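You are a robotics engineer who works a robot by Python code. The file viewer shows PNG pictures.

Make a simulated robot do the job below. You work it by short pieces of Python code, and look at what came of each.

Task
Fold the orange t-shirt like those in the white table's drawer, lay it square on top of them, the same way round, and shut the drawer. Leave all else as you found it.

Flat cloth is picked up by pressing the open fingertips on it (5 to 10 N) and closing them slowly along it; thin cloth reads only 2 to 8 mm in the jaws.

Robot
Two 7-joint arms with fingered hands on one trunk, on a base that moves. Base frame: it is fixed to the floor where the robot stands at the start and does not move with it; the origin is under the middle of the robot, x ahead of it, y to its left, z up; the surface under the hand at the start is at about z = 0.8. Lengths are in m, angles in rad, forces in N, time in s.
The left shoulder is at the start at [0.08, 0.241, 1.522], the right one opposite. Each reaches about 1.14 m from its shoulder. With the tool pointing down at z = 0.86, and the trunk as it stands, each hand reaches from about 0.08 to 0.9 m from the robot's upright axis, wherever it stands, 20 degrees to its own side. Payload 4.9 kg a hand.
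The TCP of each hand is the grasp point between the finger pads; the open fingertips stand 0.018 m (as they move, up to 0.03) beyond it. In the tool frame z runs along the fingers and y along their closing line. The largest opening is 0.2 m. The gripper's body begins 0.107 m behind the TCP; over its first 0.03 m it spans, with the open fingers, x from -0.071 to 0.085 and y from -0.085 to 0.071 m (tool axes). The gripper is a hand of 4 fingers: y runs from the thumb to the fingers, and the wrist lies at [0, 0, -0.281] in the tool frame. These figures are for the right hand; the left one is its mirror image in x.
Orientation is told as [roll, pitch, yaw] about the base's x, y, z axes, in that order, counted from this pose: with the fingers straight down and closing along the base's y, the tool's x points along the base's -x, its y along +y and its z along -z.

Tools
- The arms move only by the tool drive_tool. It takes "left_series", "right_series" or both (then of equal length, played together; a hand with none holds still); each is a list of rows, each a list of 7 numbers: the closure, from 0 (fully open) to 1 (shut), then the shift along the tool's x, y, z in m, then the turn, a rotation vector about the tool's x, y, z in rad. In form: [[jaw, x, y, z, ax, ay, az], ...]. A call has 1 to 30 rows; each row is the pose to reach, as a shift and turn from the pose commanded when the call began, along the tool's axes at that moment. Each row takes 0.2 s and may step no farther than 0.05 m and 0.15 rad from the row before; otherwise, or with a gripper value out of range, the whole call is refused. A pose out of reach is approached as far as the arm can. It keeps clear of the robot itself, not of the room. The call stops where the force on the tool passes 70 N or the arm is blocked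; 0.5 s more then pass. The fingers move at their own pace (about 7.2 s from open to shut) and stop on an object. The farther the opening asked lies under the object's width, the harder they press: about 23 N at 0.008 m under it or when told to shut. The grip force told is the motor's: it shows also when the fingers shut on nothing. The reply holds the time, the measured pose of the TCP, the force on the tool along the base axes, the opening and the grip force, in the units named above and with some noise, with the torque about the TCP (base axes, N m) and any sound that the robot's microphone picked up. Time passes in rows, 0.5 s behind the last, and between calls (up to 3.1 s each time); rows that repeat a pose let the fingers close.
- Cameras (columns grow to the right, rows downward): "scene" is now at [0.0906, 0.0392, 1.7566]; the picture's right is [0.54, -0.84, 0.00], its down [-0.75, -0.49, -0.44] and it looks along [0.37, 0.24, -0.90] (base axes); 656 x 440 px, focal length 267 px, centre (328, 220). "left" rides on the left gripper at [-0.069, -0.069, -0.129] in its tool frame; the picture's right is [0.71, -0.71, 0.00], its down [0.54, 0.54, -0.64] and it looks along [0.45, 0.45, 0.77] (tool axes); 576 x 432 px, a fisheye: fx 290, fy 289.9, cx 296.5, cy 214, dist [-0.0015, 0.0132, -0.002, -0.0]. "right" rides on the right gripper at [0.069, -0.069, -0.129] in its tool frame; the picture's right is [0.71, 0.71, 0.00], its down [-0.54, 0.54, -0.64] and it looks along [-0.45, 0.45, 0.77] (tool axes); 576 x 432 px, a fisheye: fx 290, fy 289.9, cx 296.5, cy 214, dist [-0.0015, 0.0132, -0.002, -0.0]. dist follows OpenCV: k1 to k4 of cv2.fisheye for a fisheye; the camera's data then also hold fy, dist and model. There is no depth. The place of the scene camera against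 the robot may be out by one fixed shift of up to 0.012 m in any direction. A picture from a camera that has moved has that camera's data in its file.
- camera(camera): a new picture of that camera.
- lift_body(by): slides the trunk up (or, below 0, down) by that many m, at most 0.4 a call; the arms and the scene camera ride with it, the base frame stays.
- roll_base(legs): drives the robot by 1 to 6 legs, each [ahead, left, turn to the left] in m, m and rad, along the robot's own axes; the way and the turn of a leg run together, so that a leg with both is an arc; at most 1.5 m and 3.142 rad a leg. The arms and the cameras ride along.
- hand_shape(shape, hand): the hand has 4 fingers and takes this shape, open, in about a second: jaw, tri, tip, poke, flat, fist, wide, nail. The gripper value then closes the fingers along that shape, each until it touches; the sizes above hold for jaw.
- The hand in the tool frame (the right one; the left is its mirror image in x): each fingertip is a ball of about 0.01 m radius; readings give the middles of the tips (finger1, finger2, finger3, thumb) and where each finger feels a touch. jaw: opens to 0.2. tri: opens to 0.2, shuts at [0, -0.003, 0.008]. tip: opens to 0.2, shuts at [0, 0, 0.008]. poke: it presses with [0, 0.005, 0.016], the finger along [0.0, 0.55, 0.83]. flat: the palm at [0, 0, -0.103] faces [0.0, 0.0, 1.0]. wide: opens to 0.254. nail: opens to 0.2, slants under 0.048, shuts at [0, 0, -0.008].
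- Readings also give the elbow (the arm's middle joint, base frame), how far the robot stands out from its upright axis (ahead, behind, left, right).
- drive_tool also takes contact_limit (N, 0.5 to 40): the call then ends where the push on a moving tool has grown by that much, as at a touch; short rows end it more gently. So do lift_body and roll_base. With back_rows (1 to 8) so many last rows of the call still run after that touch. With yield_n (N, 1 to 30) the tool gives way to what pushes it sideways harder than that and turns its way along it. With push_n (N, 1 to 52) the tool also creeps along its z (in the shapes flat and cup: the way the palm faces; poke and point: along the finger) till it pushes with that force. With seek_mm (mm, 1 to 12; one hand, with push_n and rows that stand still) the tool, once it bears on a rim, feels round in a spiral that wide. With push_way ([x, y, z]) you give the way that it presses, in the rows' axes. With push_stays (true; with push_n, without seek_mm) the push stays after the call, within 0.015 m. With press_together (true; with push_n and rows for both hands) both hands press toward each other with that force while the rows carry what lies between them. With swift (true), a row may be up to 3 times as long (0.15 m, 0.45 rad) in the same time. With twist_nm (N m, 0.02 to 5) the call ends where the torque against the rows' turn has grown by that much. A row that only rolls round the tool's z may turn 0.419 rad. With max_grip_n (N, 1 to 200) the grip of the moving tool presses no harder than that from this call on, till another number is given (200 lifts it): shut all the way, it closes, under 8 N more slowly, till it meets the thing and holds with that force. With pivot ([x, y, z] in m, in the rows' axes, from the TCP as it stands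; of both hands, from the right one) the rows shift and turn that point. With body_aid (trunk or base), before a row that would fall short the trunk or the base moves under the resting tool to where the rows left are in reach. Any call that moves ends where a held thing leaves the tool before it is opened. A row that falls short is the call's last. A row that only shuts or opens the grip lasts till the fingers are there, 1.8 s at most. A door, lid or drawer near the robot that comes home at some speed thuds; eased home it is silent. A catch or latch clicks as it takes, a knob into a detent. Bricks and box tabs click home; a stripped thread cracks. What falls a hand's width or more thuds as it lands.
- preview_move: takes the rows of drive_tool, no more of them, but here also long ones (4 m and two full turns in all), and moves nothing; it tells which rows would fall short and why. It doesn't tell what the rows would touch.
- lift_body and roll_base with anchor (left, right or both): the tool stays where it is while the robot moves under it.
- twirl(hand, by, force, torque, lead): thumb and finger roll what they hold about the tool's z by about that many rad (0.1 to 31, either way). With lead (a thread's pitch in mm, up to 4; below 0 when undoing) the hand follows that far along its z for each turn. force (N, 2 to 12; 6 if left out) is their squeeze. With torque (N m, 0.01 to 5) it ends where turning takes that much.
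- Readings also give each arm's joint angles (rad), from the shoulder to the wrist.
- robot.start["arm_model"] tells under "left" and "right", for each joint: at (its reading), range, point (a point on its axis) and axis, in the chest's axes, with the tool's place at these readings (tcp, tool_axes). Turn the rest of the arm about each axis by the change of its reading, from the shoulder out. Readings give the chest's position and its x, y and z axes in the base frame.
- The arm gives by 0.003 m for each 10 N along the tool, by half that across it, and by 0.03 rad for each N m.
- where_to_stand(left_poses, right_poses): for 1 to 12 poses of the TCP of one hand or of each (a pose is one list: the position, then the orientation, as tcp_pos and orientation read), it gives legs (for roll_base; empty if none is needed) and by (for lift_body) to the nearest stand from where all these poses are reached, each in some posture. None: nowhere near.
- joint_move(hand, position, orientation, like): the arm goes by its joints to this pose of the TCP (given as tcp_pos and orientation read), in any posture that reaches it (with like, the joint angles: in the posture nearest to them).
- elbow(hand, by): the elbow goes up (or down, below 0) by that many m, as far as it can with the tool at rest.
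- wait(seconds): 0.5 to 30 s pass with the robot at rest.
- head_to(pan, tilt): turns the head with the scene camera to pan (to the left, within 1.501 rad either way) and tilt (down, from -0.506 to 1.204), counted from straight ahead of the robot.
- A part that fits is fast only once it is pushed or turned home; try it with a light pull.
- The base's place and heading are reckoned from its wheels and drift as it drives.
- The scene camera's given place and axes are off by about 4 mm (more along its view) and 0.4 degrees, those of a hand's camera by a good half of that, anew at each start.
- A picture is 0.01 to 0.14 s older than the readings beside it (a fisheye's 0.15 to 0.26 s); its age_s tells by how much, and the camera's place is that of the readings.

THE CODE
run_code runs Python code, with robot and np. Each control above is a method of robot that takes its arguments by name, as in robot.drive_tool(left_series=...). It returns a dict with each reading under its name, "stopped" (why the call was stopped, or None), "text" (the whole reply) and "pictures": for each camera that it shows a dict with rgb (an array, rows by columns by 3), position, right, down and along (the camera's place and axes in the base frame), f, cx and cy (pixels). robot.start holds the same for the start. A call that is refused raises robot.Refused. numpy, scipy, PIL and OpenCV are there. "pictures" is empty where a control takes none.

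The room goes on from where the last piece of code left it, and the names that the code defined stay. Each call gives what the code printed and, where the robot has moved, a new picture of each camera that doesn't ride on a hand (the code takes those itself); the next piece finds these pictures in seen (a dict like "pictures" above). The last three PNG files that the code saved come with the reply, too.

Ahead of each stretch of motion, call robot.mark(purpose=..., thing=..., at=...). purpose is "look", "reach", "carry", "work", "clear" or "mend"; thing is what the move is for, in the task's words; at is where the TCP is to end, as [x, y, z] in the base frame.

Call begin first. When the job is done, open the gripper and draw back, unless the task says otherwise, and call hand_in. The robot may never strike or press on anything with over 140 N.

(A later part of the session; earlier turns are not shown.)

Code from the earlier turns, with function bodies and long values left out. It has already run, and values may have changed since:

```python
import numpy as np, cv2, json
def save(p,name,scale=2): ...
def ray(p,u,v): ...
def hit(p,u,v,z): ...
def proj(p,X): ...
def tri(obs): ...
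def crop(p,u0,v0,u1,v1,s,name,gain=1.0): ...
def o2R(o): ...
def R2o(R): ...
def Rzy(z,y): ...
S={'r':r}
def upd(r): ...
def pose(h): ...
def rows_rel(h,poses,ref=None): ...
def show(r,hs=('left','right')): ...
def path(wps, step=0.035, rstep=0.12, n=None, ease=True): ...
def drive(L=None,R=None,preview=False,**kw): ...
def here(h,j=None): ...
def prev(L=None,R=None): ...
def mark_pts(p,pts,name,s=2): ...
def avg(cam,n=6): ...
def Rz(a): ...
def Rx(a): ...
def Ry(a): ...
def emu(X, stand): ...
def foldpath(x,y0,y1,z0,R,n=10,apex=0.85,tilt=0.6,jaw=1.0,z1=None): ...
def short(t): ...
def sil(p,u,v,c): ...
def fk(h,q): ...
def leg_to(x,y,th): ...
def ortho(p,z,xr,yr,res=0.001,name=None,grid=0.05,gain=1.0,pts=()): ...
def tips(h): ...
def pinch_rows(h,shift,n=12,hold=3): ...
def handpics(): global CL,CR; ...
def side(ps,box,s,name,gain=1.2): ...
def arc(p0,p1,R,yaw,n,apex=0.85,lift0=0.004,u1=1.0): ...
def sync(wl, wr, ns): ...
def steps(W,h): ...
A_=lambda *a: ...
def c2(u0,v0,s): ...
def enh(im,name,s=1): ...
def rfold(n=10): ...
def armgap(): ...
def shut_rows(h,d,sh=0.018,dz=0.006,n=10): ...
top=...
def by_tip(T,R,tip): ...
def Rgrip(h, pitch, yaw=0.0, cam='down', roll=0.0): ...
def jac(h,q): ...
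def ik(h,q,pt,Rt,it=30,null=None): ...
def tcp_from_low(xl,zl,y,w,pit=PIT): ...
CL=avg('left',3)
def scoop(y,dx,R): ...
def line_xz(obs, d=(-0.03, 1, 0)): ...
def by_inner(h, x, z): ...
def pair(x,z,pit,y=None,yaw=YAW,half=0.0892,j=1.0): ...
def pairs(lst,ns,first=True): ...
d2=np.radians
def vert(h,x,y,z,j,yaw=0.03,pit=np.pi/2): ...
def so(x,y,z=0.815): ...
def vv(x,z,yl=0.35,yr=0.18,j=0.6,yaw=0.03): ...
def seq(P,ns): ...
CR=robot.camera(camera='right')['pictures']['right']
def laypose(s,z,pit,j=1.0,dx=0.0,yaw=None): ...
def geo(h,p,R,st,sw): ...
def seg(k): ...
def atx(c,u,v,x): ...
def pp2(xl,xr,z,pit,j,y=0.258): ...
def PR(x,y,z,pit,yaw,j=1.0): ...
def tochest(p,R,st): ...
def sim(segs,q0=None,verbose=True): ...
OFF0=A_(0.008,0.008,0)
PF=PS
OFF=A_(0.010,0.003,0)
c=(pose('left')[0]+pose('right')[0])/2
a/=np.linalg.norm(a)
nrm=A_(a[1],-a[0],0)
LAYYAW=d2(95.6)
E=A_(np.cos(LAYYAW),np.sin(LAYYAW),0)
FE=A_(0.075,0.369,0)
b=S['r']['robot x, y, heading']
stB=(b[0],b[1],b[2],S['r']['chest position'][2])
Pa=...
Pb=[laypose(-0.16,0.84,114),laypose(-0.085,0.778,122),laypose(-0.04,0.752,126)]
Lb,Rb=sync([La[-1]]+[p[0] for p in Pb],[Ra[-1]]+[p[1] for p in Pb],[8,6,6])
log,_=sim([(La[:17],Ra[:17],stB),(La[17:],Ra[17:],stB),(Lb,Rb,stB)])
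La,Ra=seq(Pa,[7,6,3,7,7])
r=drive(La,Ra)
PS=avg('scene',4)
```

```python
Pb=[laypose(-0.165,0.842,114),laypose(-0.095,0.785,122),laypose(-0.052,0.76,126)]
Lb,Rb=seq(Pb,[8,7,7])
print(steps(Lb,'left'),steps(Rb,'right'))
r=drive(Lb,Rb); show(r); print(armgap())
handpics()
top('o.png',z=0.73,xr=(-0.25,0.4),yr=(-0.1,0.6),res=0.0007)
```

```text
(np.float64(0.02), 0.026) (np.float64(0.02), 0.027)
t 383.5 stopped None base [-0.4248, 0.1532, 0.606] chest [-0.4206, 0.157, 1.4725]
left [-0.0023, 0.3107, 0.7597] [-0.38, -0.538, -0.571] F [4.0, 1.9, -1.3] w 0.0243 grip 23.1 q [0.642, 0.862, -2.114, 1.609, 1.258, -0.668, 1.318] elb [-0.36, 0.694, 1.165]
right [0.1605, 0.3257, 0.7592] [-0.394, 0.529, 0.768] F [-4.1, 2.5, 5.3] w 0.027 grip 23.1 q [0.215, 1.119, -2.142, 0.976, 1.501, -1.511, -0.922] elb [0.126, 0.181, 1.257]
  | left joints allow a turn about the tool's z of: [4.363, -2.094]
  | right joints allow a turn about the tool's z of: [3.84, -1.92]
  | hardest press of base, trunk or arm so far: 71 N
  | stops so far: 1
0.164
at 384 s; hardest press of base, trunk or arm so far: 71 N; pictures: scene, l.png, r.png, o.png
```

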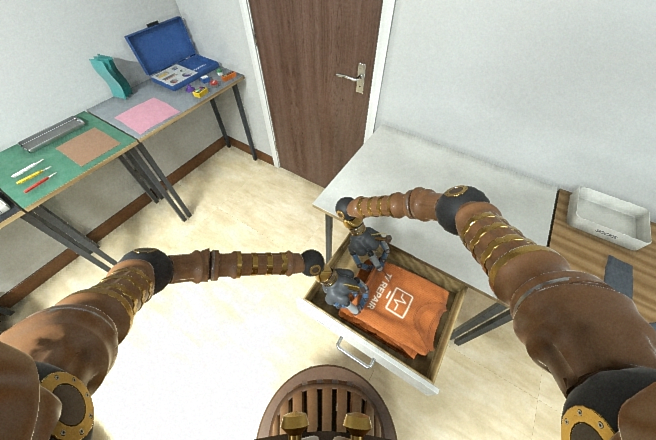

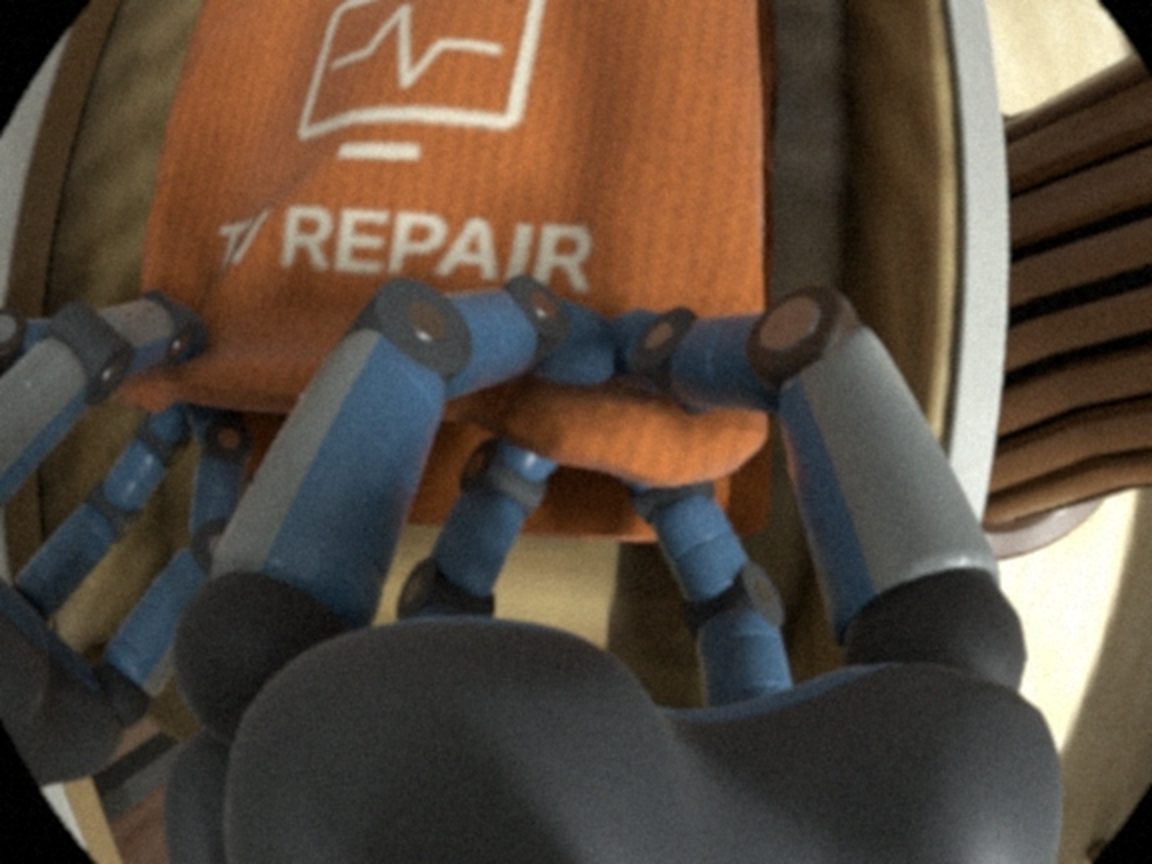

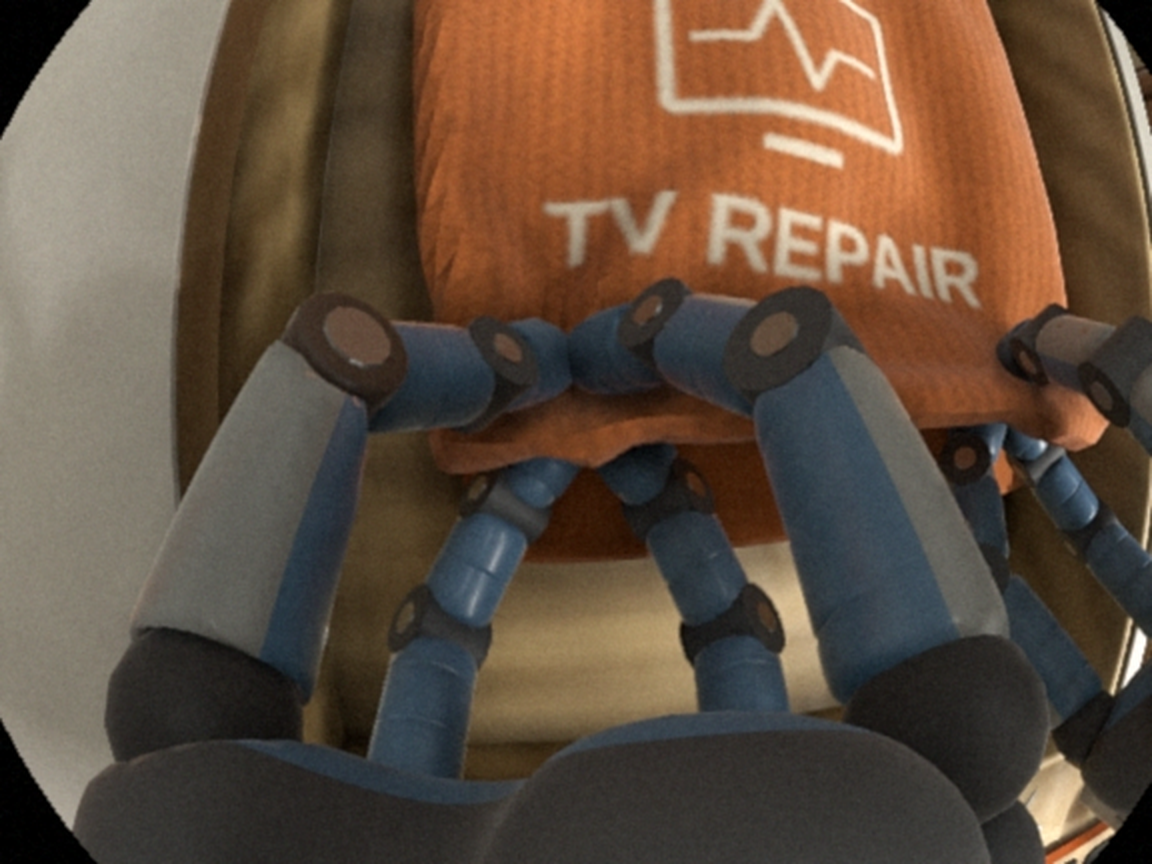

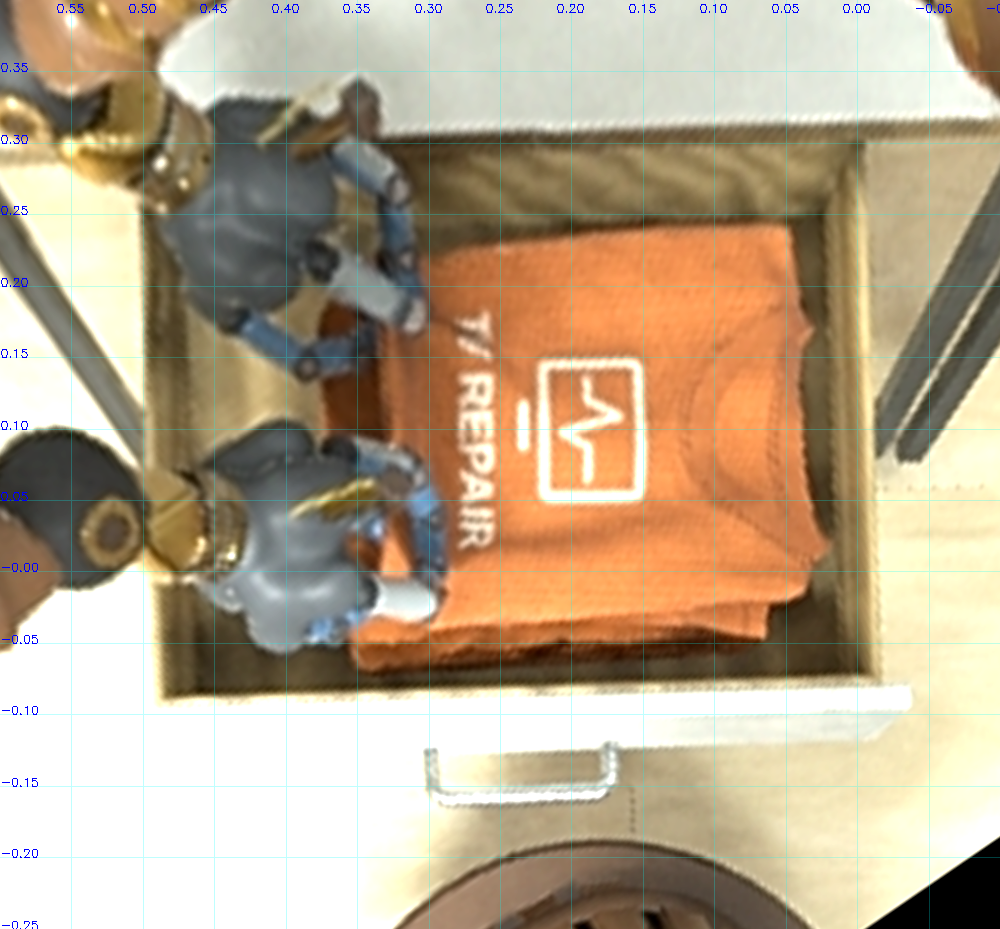

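```python
PS=avg('scene',8); PS['position']=PS['position']+OFF
PF2=dict(PF); PF2['position']=PF['position']-Rz(0.606-0.03)@OFF0+OFF
side([PF2,PS],(330,245,465,375),5.5,'s.png',gain=1.0)
PILE=[(-0.05,0.358),(0.2,0.38),(0.234,0.086),(0.178,0.053),(0.031,0.034),(-0.028,0.063)]
ortho(PF2,0.71,(-0.15,0.3),(-0.05,0.45),res=0.0005,name='o0.png',pts=PILE)
ortho(PS,0.73,(-0.15,0.3),(-0.05,0.45),res=0.0005,name='o.png',pts=PILE);
```

```text
at 384 s; hardest press of base, trunk or arm so far: 71 N; pictures: s.png, o0.png, o.png
```

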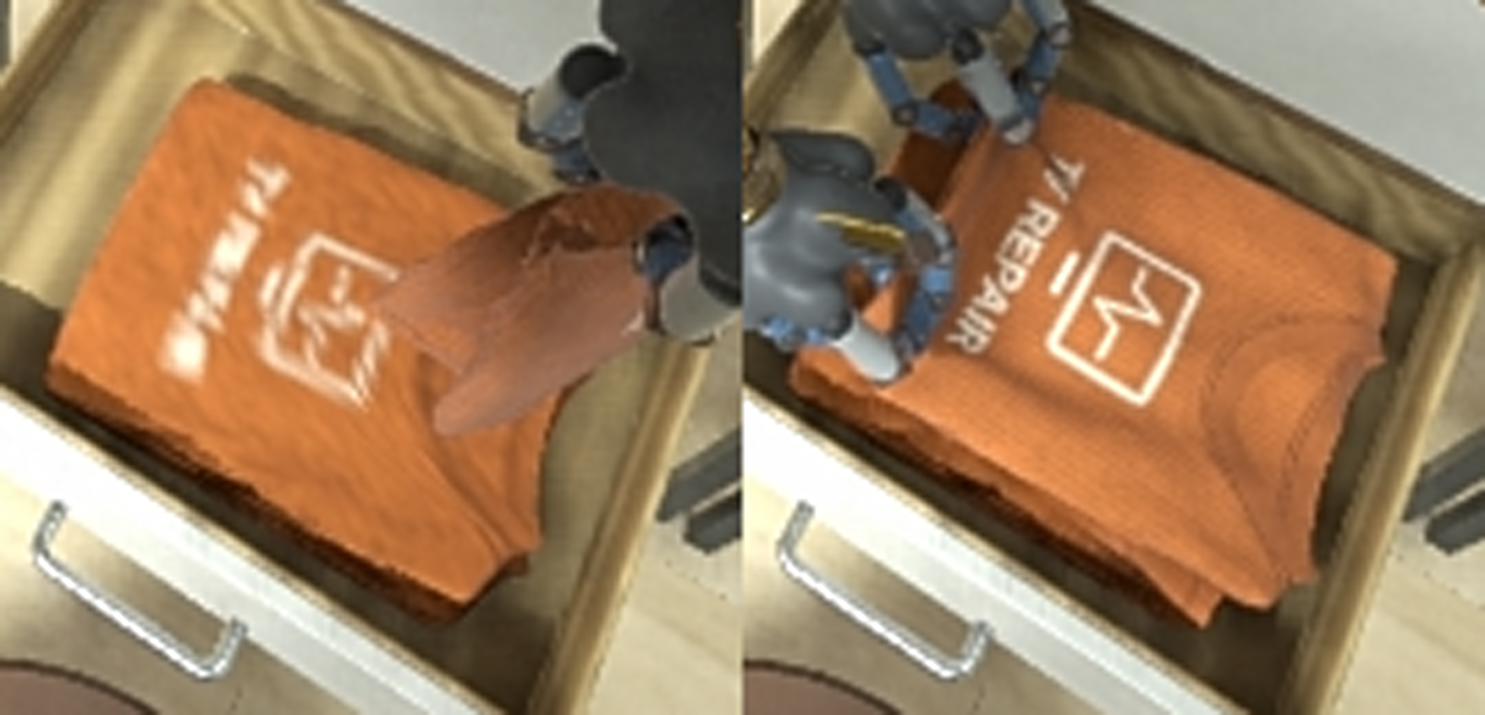

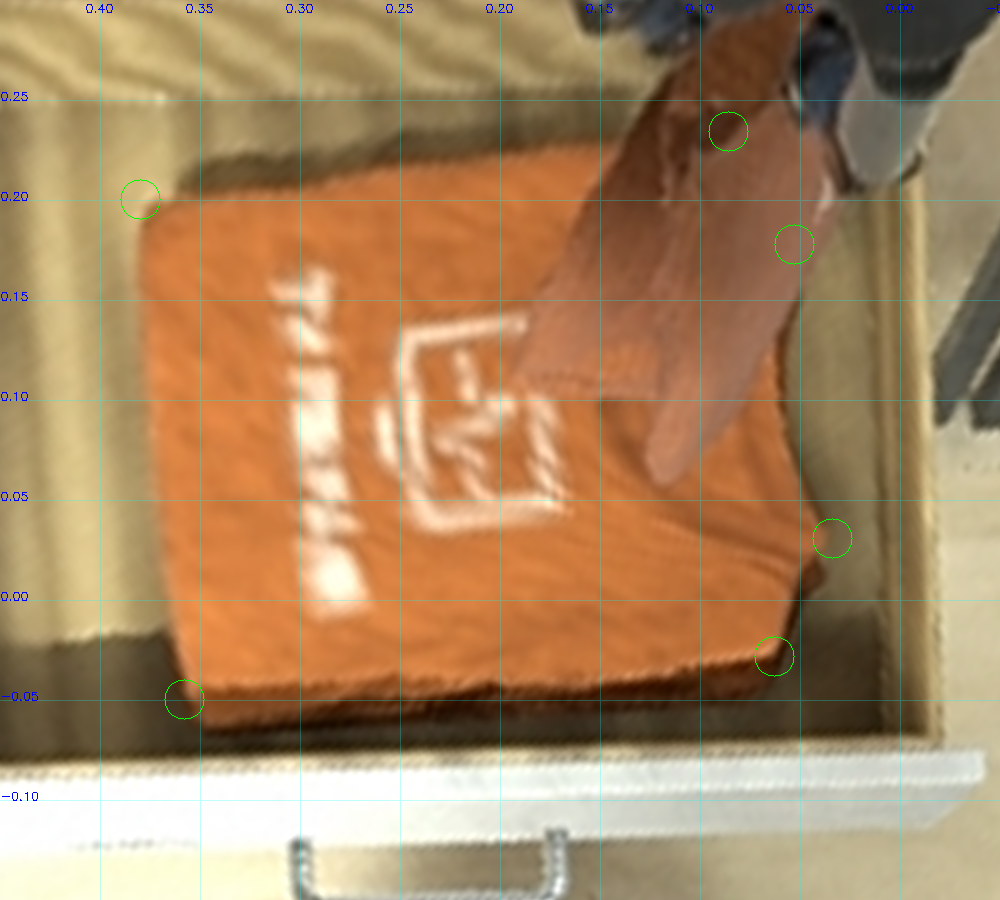

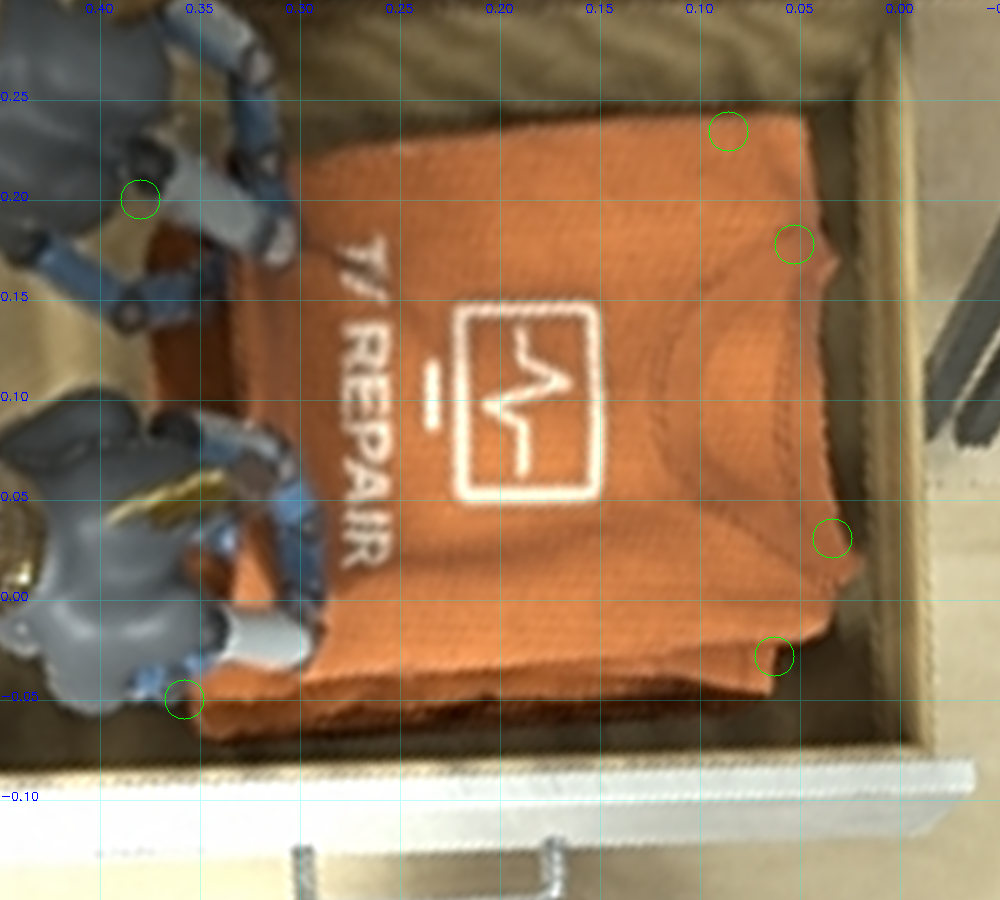

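```python
def so(x,y,z=0.73):
    u=proj(PS,[x,y,z]); return (PS,u[0],u[1])
print('frame far',tri([(CL,303/2,135/2),(CR,666/2,105/2)]),tri([(CL,303/2,135/2),(CR,666/2,105/2),so(0.146,0.221)]))
print('frame near',tri([(CL,515/2,124/2),(CR,897/2,149/2)]),tri([(CL,515/2,124/2),(CR,897/2,149/2),so(0.052,0.217)]))
print('pulse',tri([(CL,408/2,84/2),(CR,818/2,86/2)]),tri([(CL,408/2,84/2),(CR,818/2,86/2),so(0.097,0.207)]))
print('R end',tri([(CL,592/2,288/2),(CR,978/2,305/2)]),'T',tri([(CL,222/2,230/2),(CR,548/2,208/2)]))
print('pile fold',hit(CL,560/2,535/2,0.705),hit(CL,762/2,528/2,0.69),hit(CR,590/2,562/2,0.705),hit(CR,760/2,545/2,0.705))
print('near edge',hit(CL,762/2,150/2,0.725),hit(CL,758/2,20/2,0.725),'far edge',hit(CR,415/2,120/2,0.725),hit(CR,415/2,20/2,0.725))
```

```text
frame far (array([0.13708684, 0.2199408 , 0.73400064]), [array([-0.1, -1.6]), array([-0.2,  1.8])]) (array([0.13878908, 0.2208606 , 0.7363999 ]), [array([-3.6, -1.5]), array([-1.7,  1. ]), array([-0.5,  0.9])])
frame near (array([0.04203378, 0.21968378, 0.73914872]), [array([-0. , -1.7]), array([-0.2,  1.5])]) (array([0.04418298, 0.21921353, 0.74088841]), [array([-3.5, -3.4]), array([-1.2, -0.4]), array([-1. ,  0.5])])
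pulse (array([0.08295917, 0.20719688, 0.74834733]), [array([-0.2, -2. ]), array([-0.3,  1.9])]) (array([0.08482102, 0.20783848, 0.75038207]), [array([-3.8, -2.4]), array([-1.2,  0.8]), array([-0.6,  0.7])])
R end (array([0.00509587, 0.27779405, 0.74357945]), [array([-0. ,  0.8]), array([-0. , -0.7])]) T (array([0.1760336 , 0.26171076, 0.72962626]), [array([ 0.1, -0.1]), array([-0.1,  0.1])])
pile fold [0.00930487 0.36665362 0.705     ] [-0.06973289  0.35362264  0.69      ] [0.1521846  0.38893407 0.705     ] [0.08188293 0.38212428 0.705     ]
near edge [-0.04383421  0.21457389  0.725     ] [-0.03840013  0.15616841  0.725     ] far edge [0.22672728 0.22720464 0.725     ] [0.23376257 0.18068042 0.725     ]
at 384 s; hardest press of base, trunk or arm so far: 71 N; pictures: none, as the robot has not moved
```

```python
Pc=[laypose(-0.028,0.754,127,dx=-0.001,yaw=d2(98))]
L,R=seq(Pc,[8])
r=drive(L,R); show(r); print(armgap())
handpics()
PS=avg('scene',6); PS['position']=PS['position']+OFF
ortho(PS,0.735,(-0.15,0.3),(-0.05,0.45),res=0.0005,name='o.png',pts=PILE);
```

```text
t 385.6 stopped None base [-0.4248, 0.1532, 0.606] chest [-0.4209, 0.1574, 1.4718]
left [-0.0044, 0.3296, 0.7549] [-0.389, -0.543, -0.529] F [4.8, 2.6, -1.1] w 0.0243 grip 22.9 q [0.684, 0.869, -2.135, 1.604, 1.281, -0.642, 1.3] elb [-0.372, 0.701, 1.166]
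right [0.1577, 0.3526, 0.7543] [-0.405, 0.538, 0.801] F [-4.5, 1.9, 4.8] w 0.027 grip 22.9 q [0.122, 1.093, -2.108, 0.859, 1.503, -1.527, -0.983] elb [0.103, 0.211, 1.248]
  | left joints allow a turn about the tool's z of: [4.363, -2.094]
  | right joints allow a turn about the tool's z of: [4.014, -1.92]
  | hardest press of base, trunk or arm so far: 71 N
  | stops so far: 1
0.163
at 386 s; hardest press of base, trunk or arm so far: 71 N; pictures: scene, l.png, r.png, o.png
```

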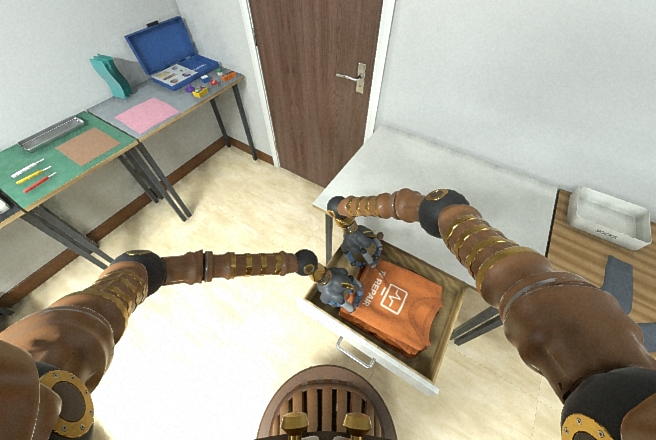

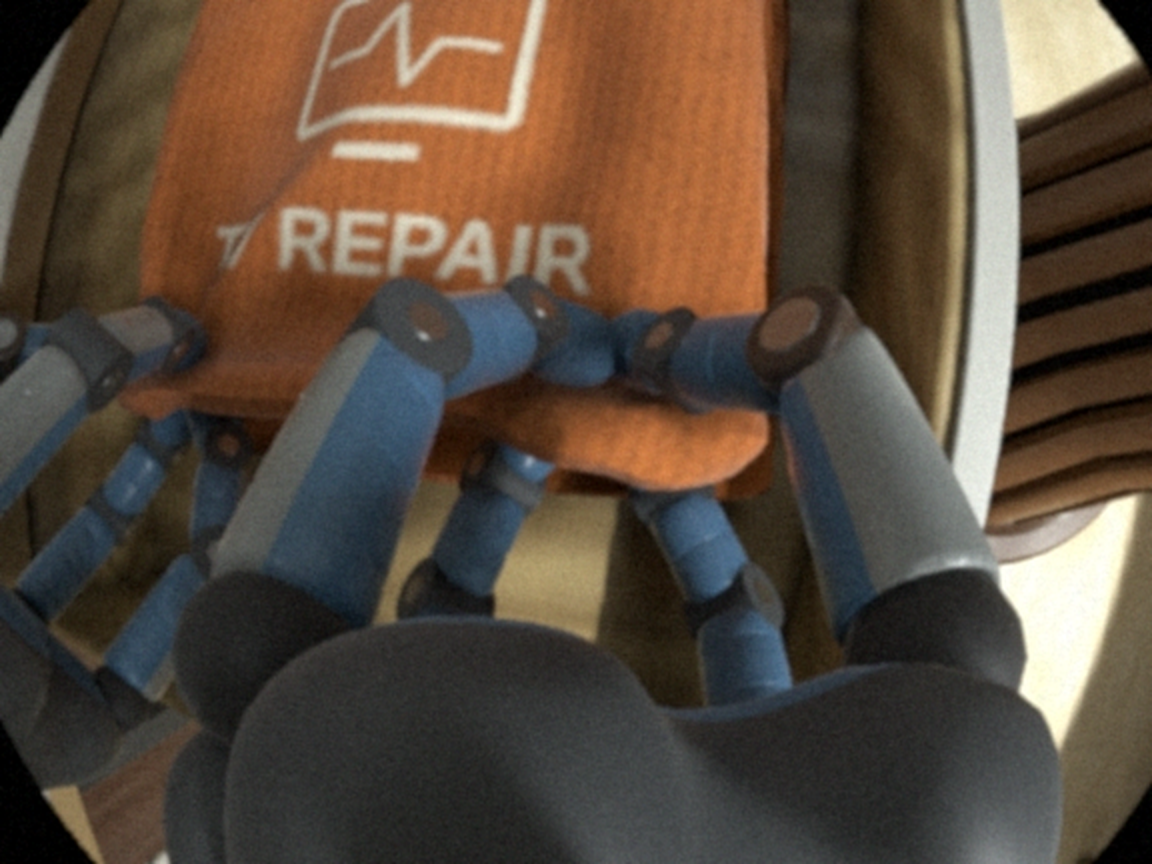

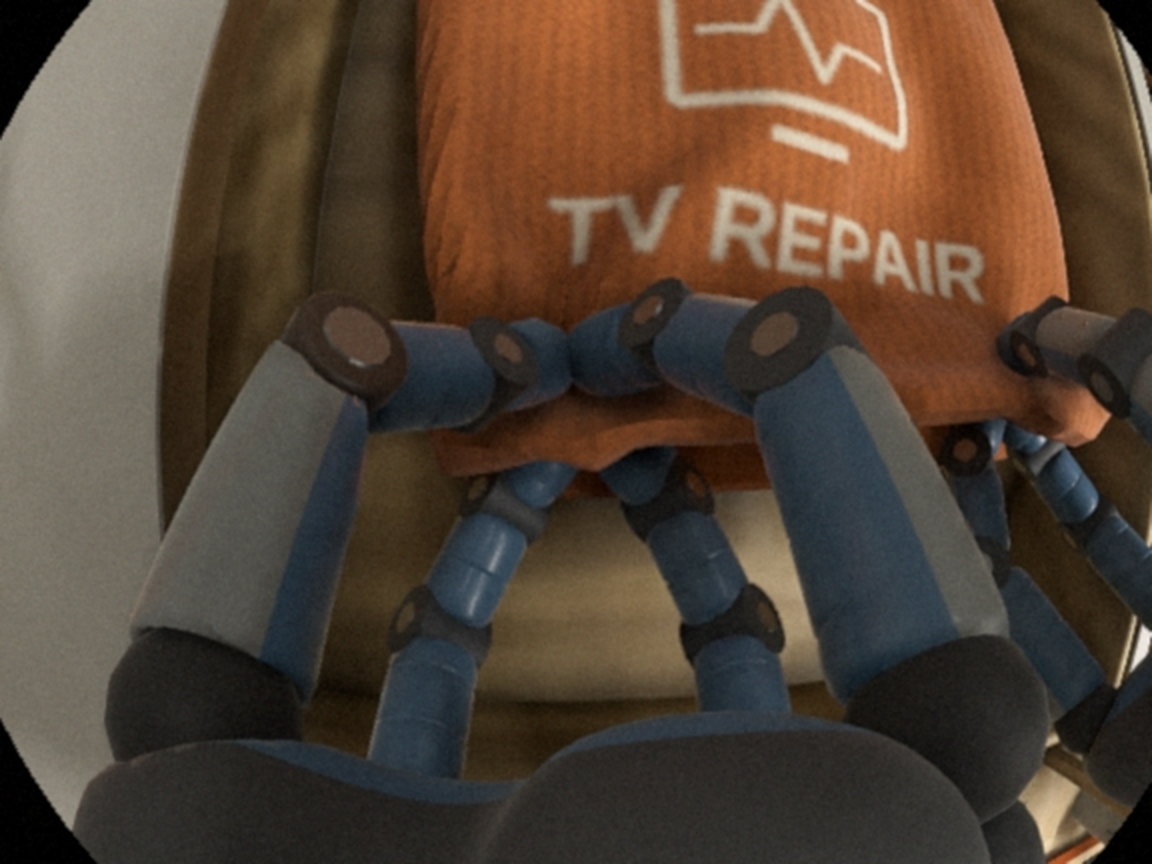

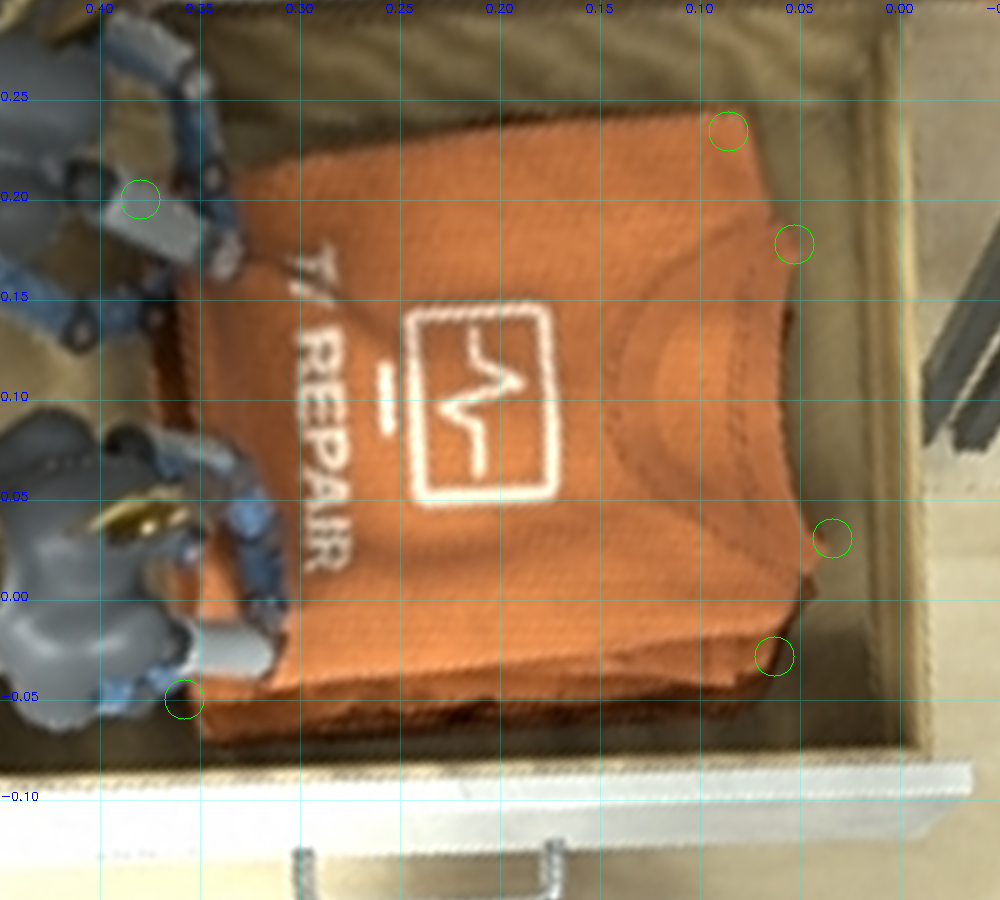

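```python
Y=d2(98)
Pr=[laypose(-0.028,0.756,127,0.70,-0.001,Y),laypose(-0.022,0.761,127,0.70,-0.001,Y),laypose(0.002,0.793,124,0.66,-0.001,Y),laypose(-0.01,0.85,108,0.6,-0.003,d2(96))]
L,R=sync([here('left',0.70)]+[p[0] for p in Pr],[here('right',0.70)]+[p[1] for p in Pr],[3,4,4,5])
print(steps(L,'left'),steps(R,'right'))
t=prev(L,R); print(t.split('fingertips')[0])
if t.startswith('every'):
    robot.mark(purpose='clear',thing='folded orange t-shirt',at=[0.073,0.36,0.85])
    r=drive(L,R); show(r); print(armgap())
    handpics()
    PS=avg('scene',6); PS['position']=PS['position']+OFF
    ortho(PS,0.735,(-0.15,0.3),(-0.05,0.45),res=0.0005,name='o.png',pts=PILE);
```

```text
(np.float64(0.015), 0.056) (np.float64(0.015), 0.056)
every row is in reach
left 
t 389.4 stopped None base [-0.4248, 0.1532, 0.606] chest [-0.4202, 0.1571, 1.4725]
left [-0.009, 0.3509, 0.85] [-0.127, -0.325, -0.674] F [2.5, 2.9, -1.4] w 0.0772 grip 0.1 q [0.581, 1.047, -2.065, 1.913, 0.937, -1.004, 1.801] elb [-0.321, 0.733, 1.232]
right [0.1551, 0.3676, 0.8502] [-0.129, 0.318, 0.885] F [-1.8, 4.3, 4.2] w 0.0798 grip 0.1 q [0.454, 1.295, -2.075, 1.436, 1.471, -1.361, -0.806] elb [0.191, 0.099, 1.332]
  | left joints allow a turn about the tool's z of: [5.585, -2.094]
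  | right joints allow a turn about the tool's z of: [3.84, -2.094]
  | hardest press of base, trunk or arm so far: 71 N
  | stops so far: 1
0.166
at 389 s; hardest press of base, trunk or arm so far: 71 N; pictures: scene, l.png, r.png, o.png
```

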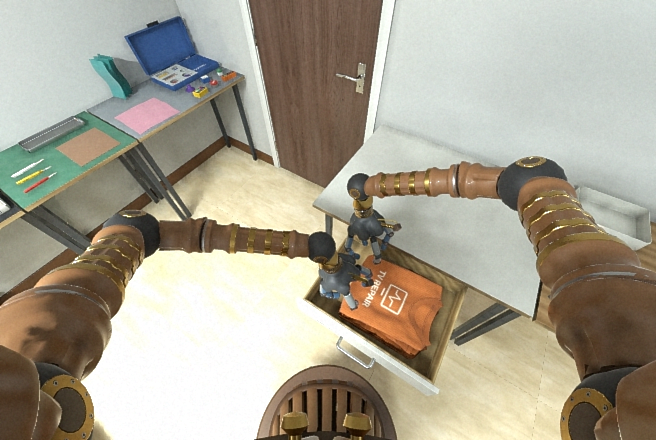

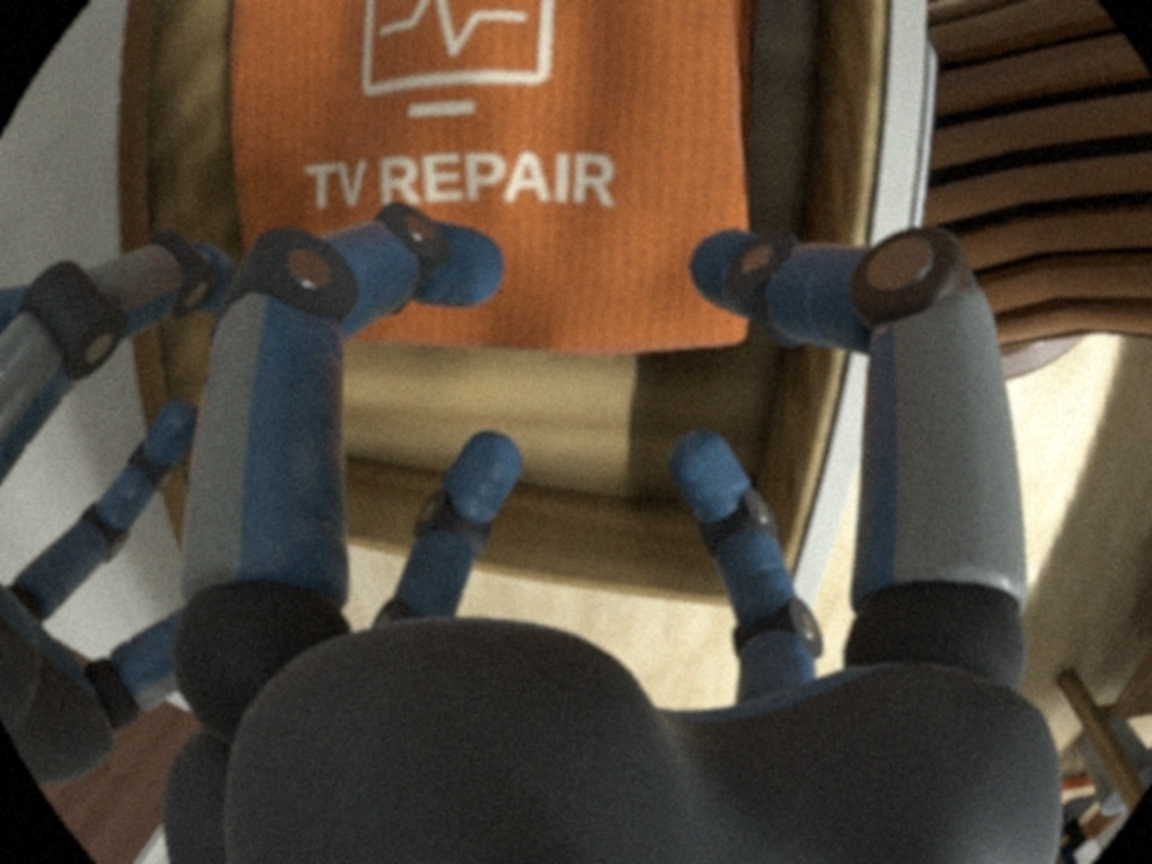

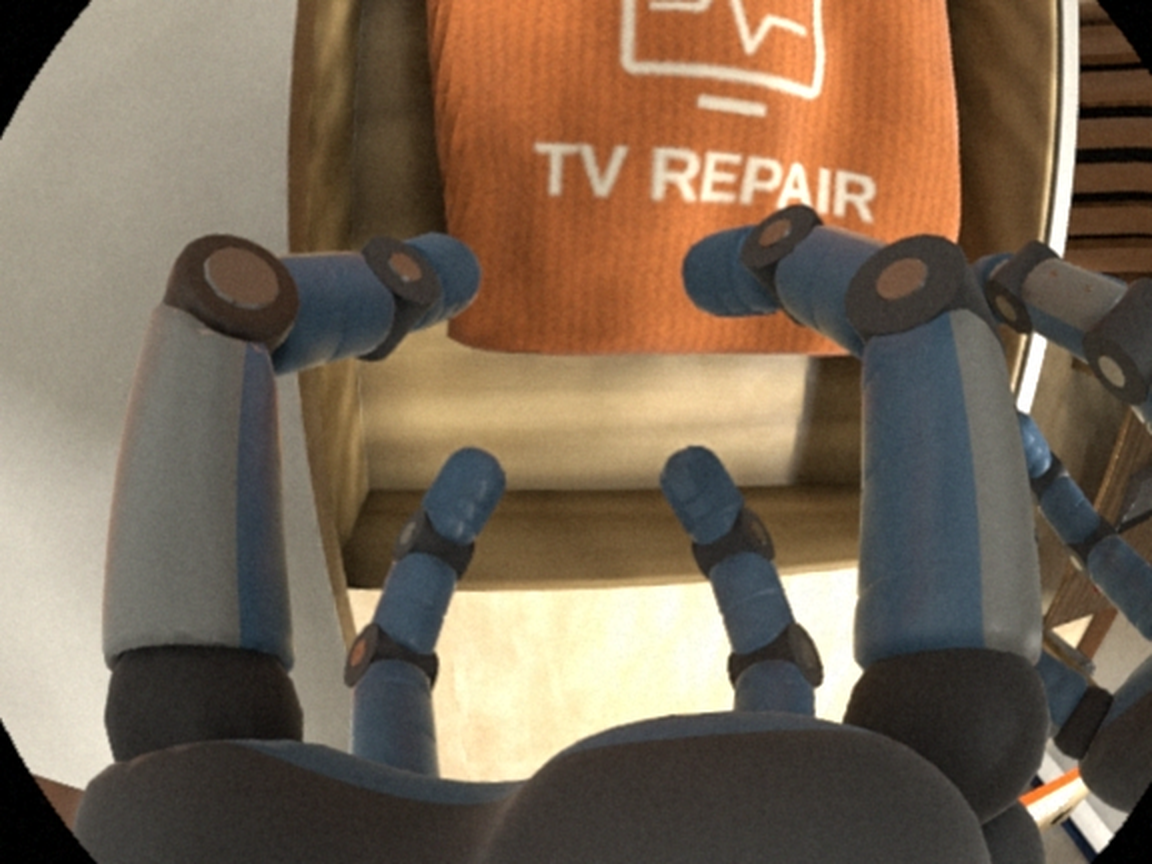

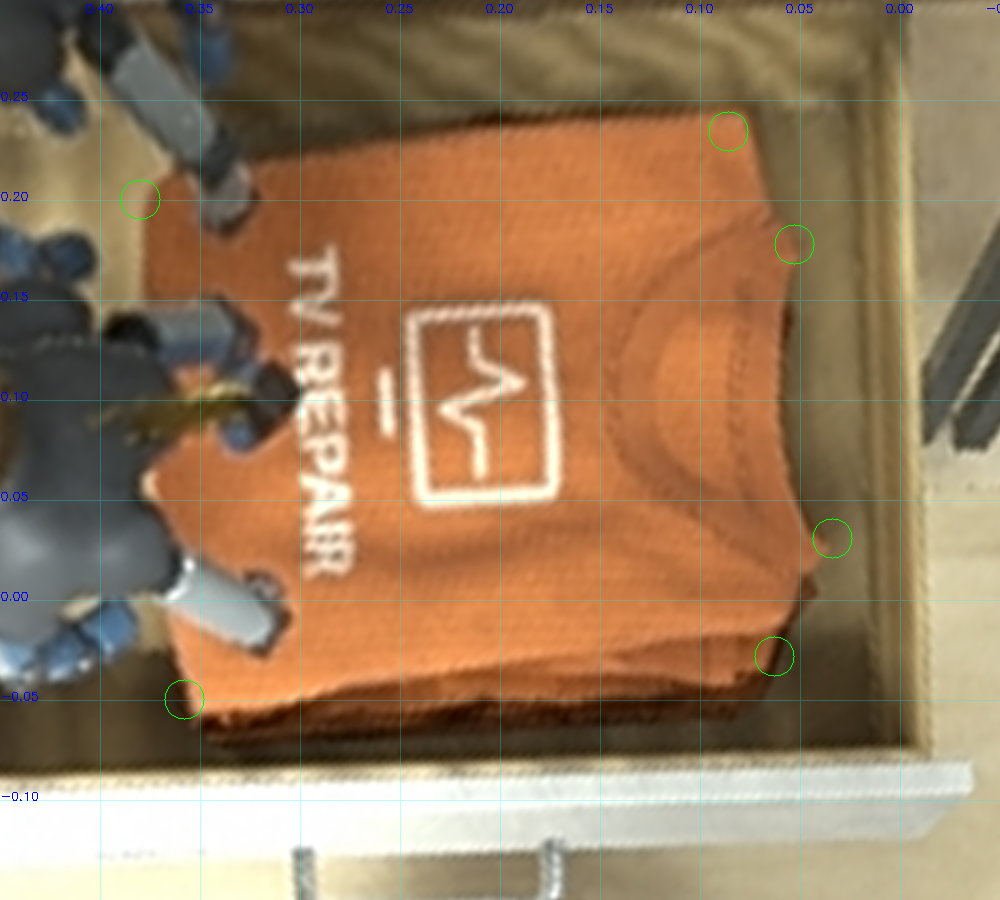

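```python
for nm,a_,b_ in (('frame far',(368,91),(628,69)),('frame near',(545,78),(817,95)),('pulse',(456,52),(751,52)),('stand far',(410,110),(699,101)),('stand near',(473,107),(765,110)),('T',(306,170),(536,148)),('R foot',(612,205),(874,221)),('RE',(384,163),(655,149))):
    print(nm,tri([(CL,a_[0]/2,a_[1]/2),(CR,b_[0]/2,b_[1]/2)]))
print('near fold corner',tri([(CL,745/2,343/2),so(-0.055,0.352,0.735)]))
print('far fold corner',tri([(CR,450/2,338/2),so(0.203,0.375,0.735)]))
AL,AR=avg('left',8),avg('right',8)
xr,yr=(-0.08,0.25),(0.15,0.40); zs=np.arange(0.71,0.775,0.001); C=[]
def nrmz(g,k=4):
    g=g.astype(np.float32); g=cv2.GaussianBlur(g,(0,0),0.8)-cv2.GaussianBlur(g,(0,0),k); return g
for z in zs:
    A=nrmz(ortho(AL,z,xr,yr,res=0.001,grid=0).mean(2)); B=nrmz(ortho(AR,z,xr,(yr[0]+0.002,yr[1]+0.002),res=0.001,grid=0).mean(2))
    B=B[:A.shape[0],:A.shape[1]]; A=A[:B.shape[0],:B.shape[1]]
    f=lambda x: cv2.GaussianBlur(x,(0,0),7)
    C.append(f(A*B)/np.sqrt(f(A*A)*f(B*B)+1e-3))
C=np.array(C); Z=zs[C.argmax(0)]; Q=C.max(0)
for i in range(20,Z.shape[0]-10,20):
    print('x %.2f'%(xr[1]-i*0.001),' '.join(('%.3f'%Z[i,k] if Q[i,k]>0.45 else '  -  ') for k in range(20,Z.shape[1]-10,20)))
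print('y     ',' '.join('%.3f'%(yr[1]-k*0.001) for k in range(20,Z.shape[1]-10,20)))
side([PS],(330,245,465,375),8,'s.png',gain=1.0)
```

```text
frame far (array([0.13500592, 0.24618987, 0.73108851]), [array([-0.1, -0.6]), array([0. , 0.7])])
frame near (array([0.04118068, 0.24092815, 0.73742827]), [array([-0. , -0.9]), array([-0.1,  0.9])])
pulse (array([0.08200861, 0.23082985, 0.74659575]), [array([-0.1, -1. ]), array([-0.1,  1. ])])
stand far (array([0.10342982, 0.25892648, 0.74349383]), [array([-0. , -0.5]), array([-0. ,  0.6])])
stand near (array([0.07135208, 0.25720618, 0.74449385]), [array([-0., -1.]), array([-0.1,  1. ])])
T (array([0.17305279, 0.28811243, 0.7274569 ]), [array([-0.,  0.]), array([0., 0.])])
R foot (array([0.00311697, 0.29824119, 0.74501199]), [array([ 0. , -0.1]), array([-0. ,  0.1])])
RE (array([0.11936822, 0.28423945, 0.73552567]), [array([-0.1, -1. ]), array([-0.,  1.])])
near fold corner (array([-0.06183989,  0.3480398 ,  0.76033326]), [array([-0.1,  0.7]), array([0.1, 0.1])])
far fold corner (array([0.20630428, 0.37796826, 0.73061828]), [array([ 0.8, -2.4]), array([-0.4, -0.5])])
x 0.23 0.742   -     -     -   0.763 0.738 0.738 0.737   -     -     -  
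x 0.21   -     -     -   0.738 0.740   -   0.740   -     -     -     -  
x 0.19   -     -     -     -     -     -     -     -     -     -     -  
x 0.17   -     -     -   0.727 0.726 0.727 0.725 0.726   -     -     -  
x 0.15   -     -     -     -   0.728 0.728   -   0.732 0.732   -     -  
x 0.13   -     -     -     -   0.730 0.731   -     -     -     -     -  
x 0.11   -     -     -     -   0.738   -     -     -     -     -   0.761
x 0.09   -   0.743   -     -   0.736   -     -     -   0.748   -   0.767
x 0.07   -     -     -     -   0.734 0.763   -     -     -     -     -  
x 0.05 0.735 0.759   -     -   0.734 0.735   -     -   0.740 0.724   -  
x 0.03 0.737   -     -     -   0.746 0.734 0.734 0.737 0.739   -     -  
x 0.01   -     -     -     -   0.722   -   0.747   -     -     -     -  
x -0.01   -     -     -     -     -   0.742   -     -     -     -     -  
x -0.03   -     -     -     -     -   0.751 0.750 0.748 0.748   -     -  
x -0.05   -     -     -     -     -   0.750 0.750 0.749 0.748   -     -  
y      0.380 0.360 0.340 0.320 0.300 0.280 0.260 0.240 0.220 0.200 0.180
at 389 s; hardest press of base, trunk or arm so far: 71 N; pictures: s.png
```

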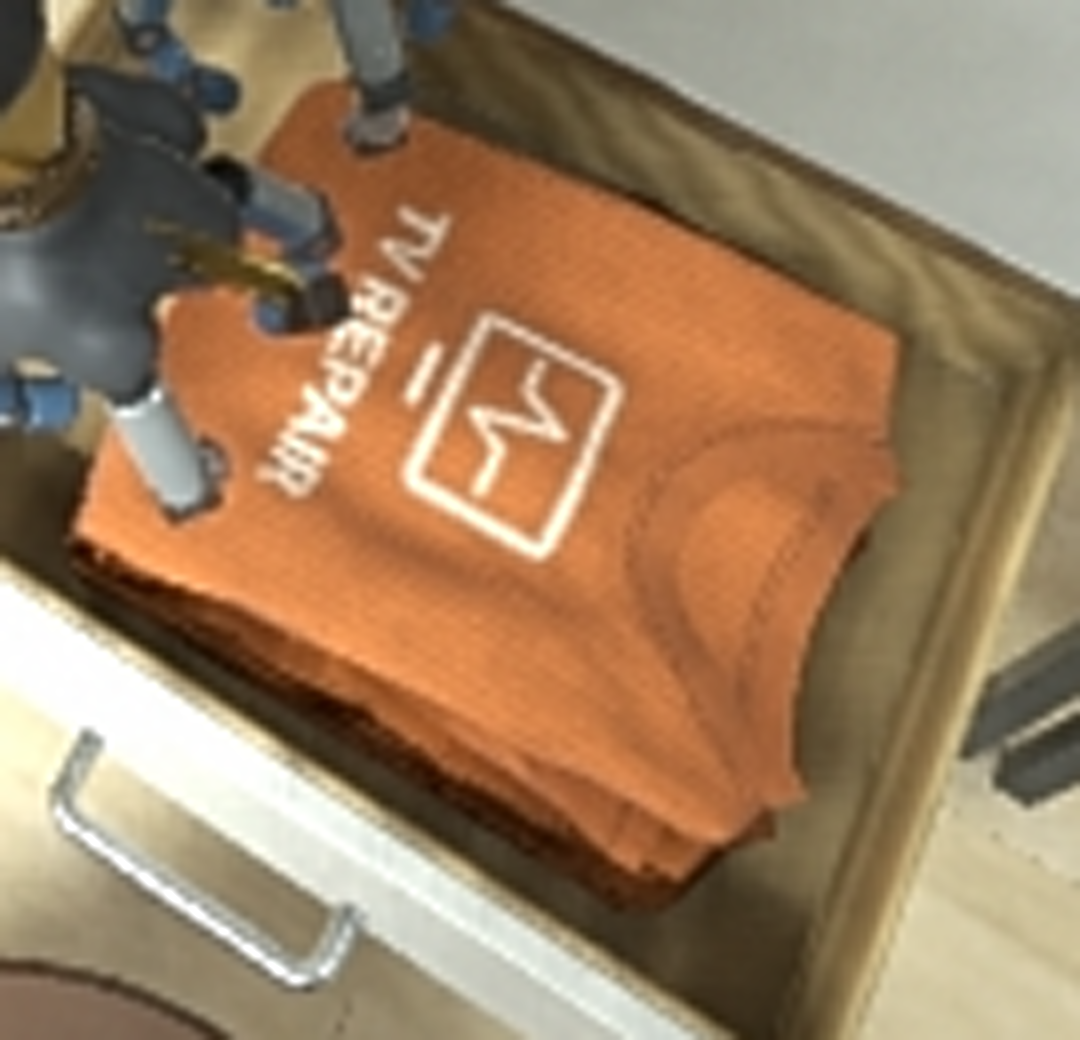

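```python
def pat(s,z,off=0.052,j=0.3):
    c=FE+E*s+A_(-E[1],E[0],0)*off
    return (A_(c[0],c[1],z),Rgrip('left',np.pi/2,LAYYAW),j)
wl=[here('left'),pat(-0.05,0.83,0.065,0.45),pat(-0.078,0.795,j=0.3),pat(-0.078,0.748)]
wr=[here('right'),(A_(0.17,0.27,0.92),Rgrip('right',d2(95),d2(85)),0.6),(A_(0.16,0.06,0.98),Rgrip('right',d2(85),d2(55)),0.6),(A_(0.12,-0.07,0.99),Rgrip('right',d2(80),d2(38)),0.6)]
L,R=sync(wl,wr,[5,7,6])
print(steps(L,'left'),steps(R,'right'),pat(-0.078,0.748)[0])
log,_=sim([(L,R,stB)]); print(log[:,0].min(),log[:,1].min(),log[:,3].min())
t=prev(L+[pat(-0.2,0.74)],R+[R[-1]]); print(t.split('fingertips')[0])
if t.startswith('every'):
    robot.mark(purpose='work',thing='folded orange t-shirt (pat it flat on the pile)',at=[0.031,0.286,0.738])
    r=drive(L,R); show(r); print(armgap())
    if not r['stopped']:
        r=drive(path([here('left'),pat(-0.078,0.728)],n=8,ease=False),None,contact_limit=6); show(r,('left',)); print(np.round(tips('left'),4))
    handpics()
```

```text
(np.float64(0.013), 0.07) (np.float64(0.034), 0.079) [0.03085964 0.28629795 0.748     ]
  end [ 0.07  0.95 -1.95  1.46  0.95 -1.2   1.91] [ 1.91  1.64 -2.26  2.43  0.94 -0.94 -0.15] [ 0.44  0.61  3.   -0.04  1.  ]
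0.16834790836102048 0.5193284252626933 -0.04184895291595381
every row is in reach
left 
t 393.5 stopped None base [-0.4248, 0.1532, 0.606] chest [-0.4212, 0.1516, 1.4719]
left [0.032, 0.2854, 0.7487] [-0.002, -0.002, -0.686] F [2.2, 3.1, 4.3] w 0.1385 grip 0.2 q [0.077, 0.96, -1.951, 1.466, 0.953, -1.196, 1.913] elb [-0.195, 0.592, 1.203]
right [0.1204, -0.0719, 0.9875] [0.131, -0.122, -0.133] F [-2.8, 2.5, 1.4] w 0.0798 grip 0.1 q [1.82, 1.744, -2.337, 2.429, 0.906, -0.817, -0.044] elb [-0.041, -0.408, 1.52]
  | left joints allow a turn about the tool's z of: [5.061, -1.571]
  | right joints allow a turn about the tool's z of: [3.142, -3.316]
  | hardest press of base, trunk or arm so far: 71 N
  | stops so far: 1
0.369
t 394.7 stopped stopped in row 4 (left hand): the force on the tool changed by as much as was asked; the commanded pose now lies on the row's line, as far along as the tool got base [-0.4248, 0.1532, 0.606] chest [-0.4209, 0.1518, 1.4718]
left [0.0324, 0.2854, 0.7474] [-0.009, -0.004, -0.686] F [-0.2, -0.2, 3.9] w 0.1403 grip 0.0 q [0.079, 0.955, -1.946, 1.461, 0.955, -1.194, 1.902] elb [-0.196, 0.592, 1.201]
  | left joints allow a turn about the tool's z of: [5.061, -1.571]
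  | hardest press of base, trunk or arm so far: 71 N
  | stops so far: 1
  | stopped in row 4 (left hand): the force on the tool changed by as much as was asked; the commanded pose now lies on the row's line, as far along as the tool got
[[ 0.0941  0.234   0.7397]
 [ 0.0823  0.3459  0.7386]
 [-0.03    0.3361  0.7384]
 [-0.0184  0.2233  0.7402]]
at 395 s; hardest press of base, trunk or arm so far: 71 N; pictures: scene, l.png, r.png
```

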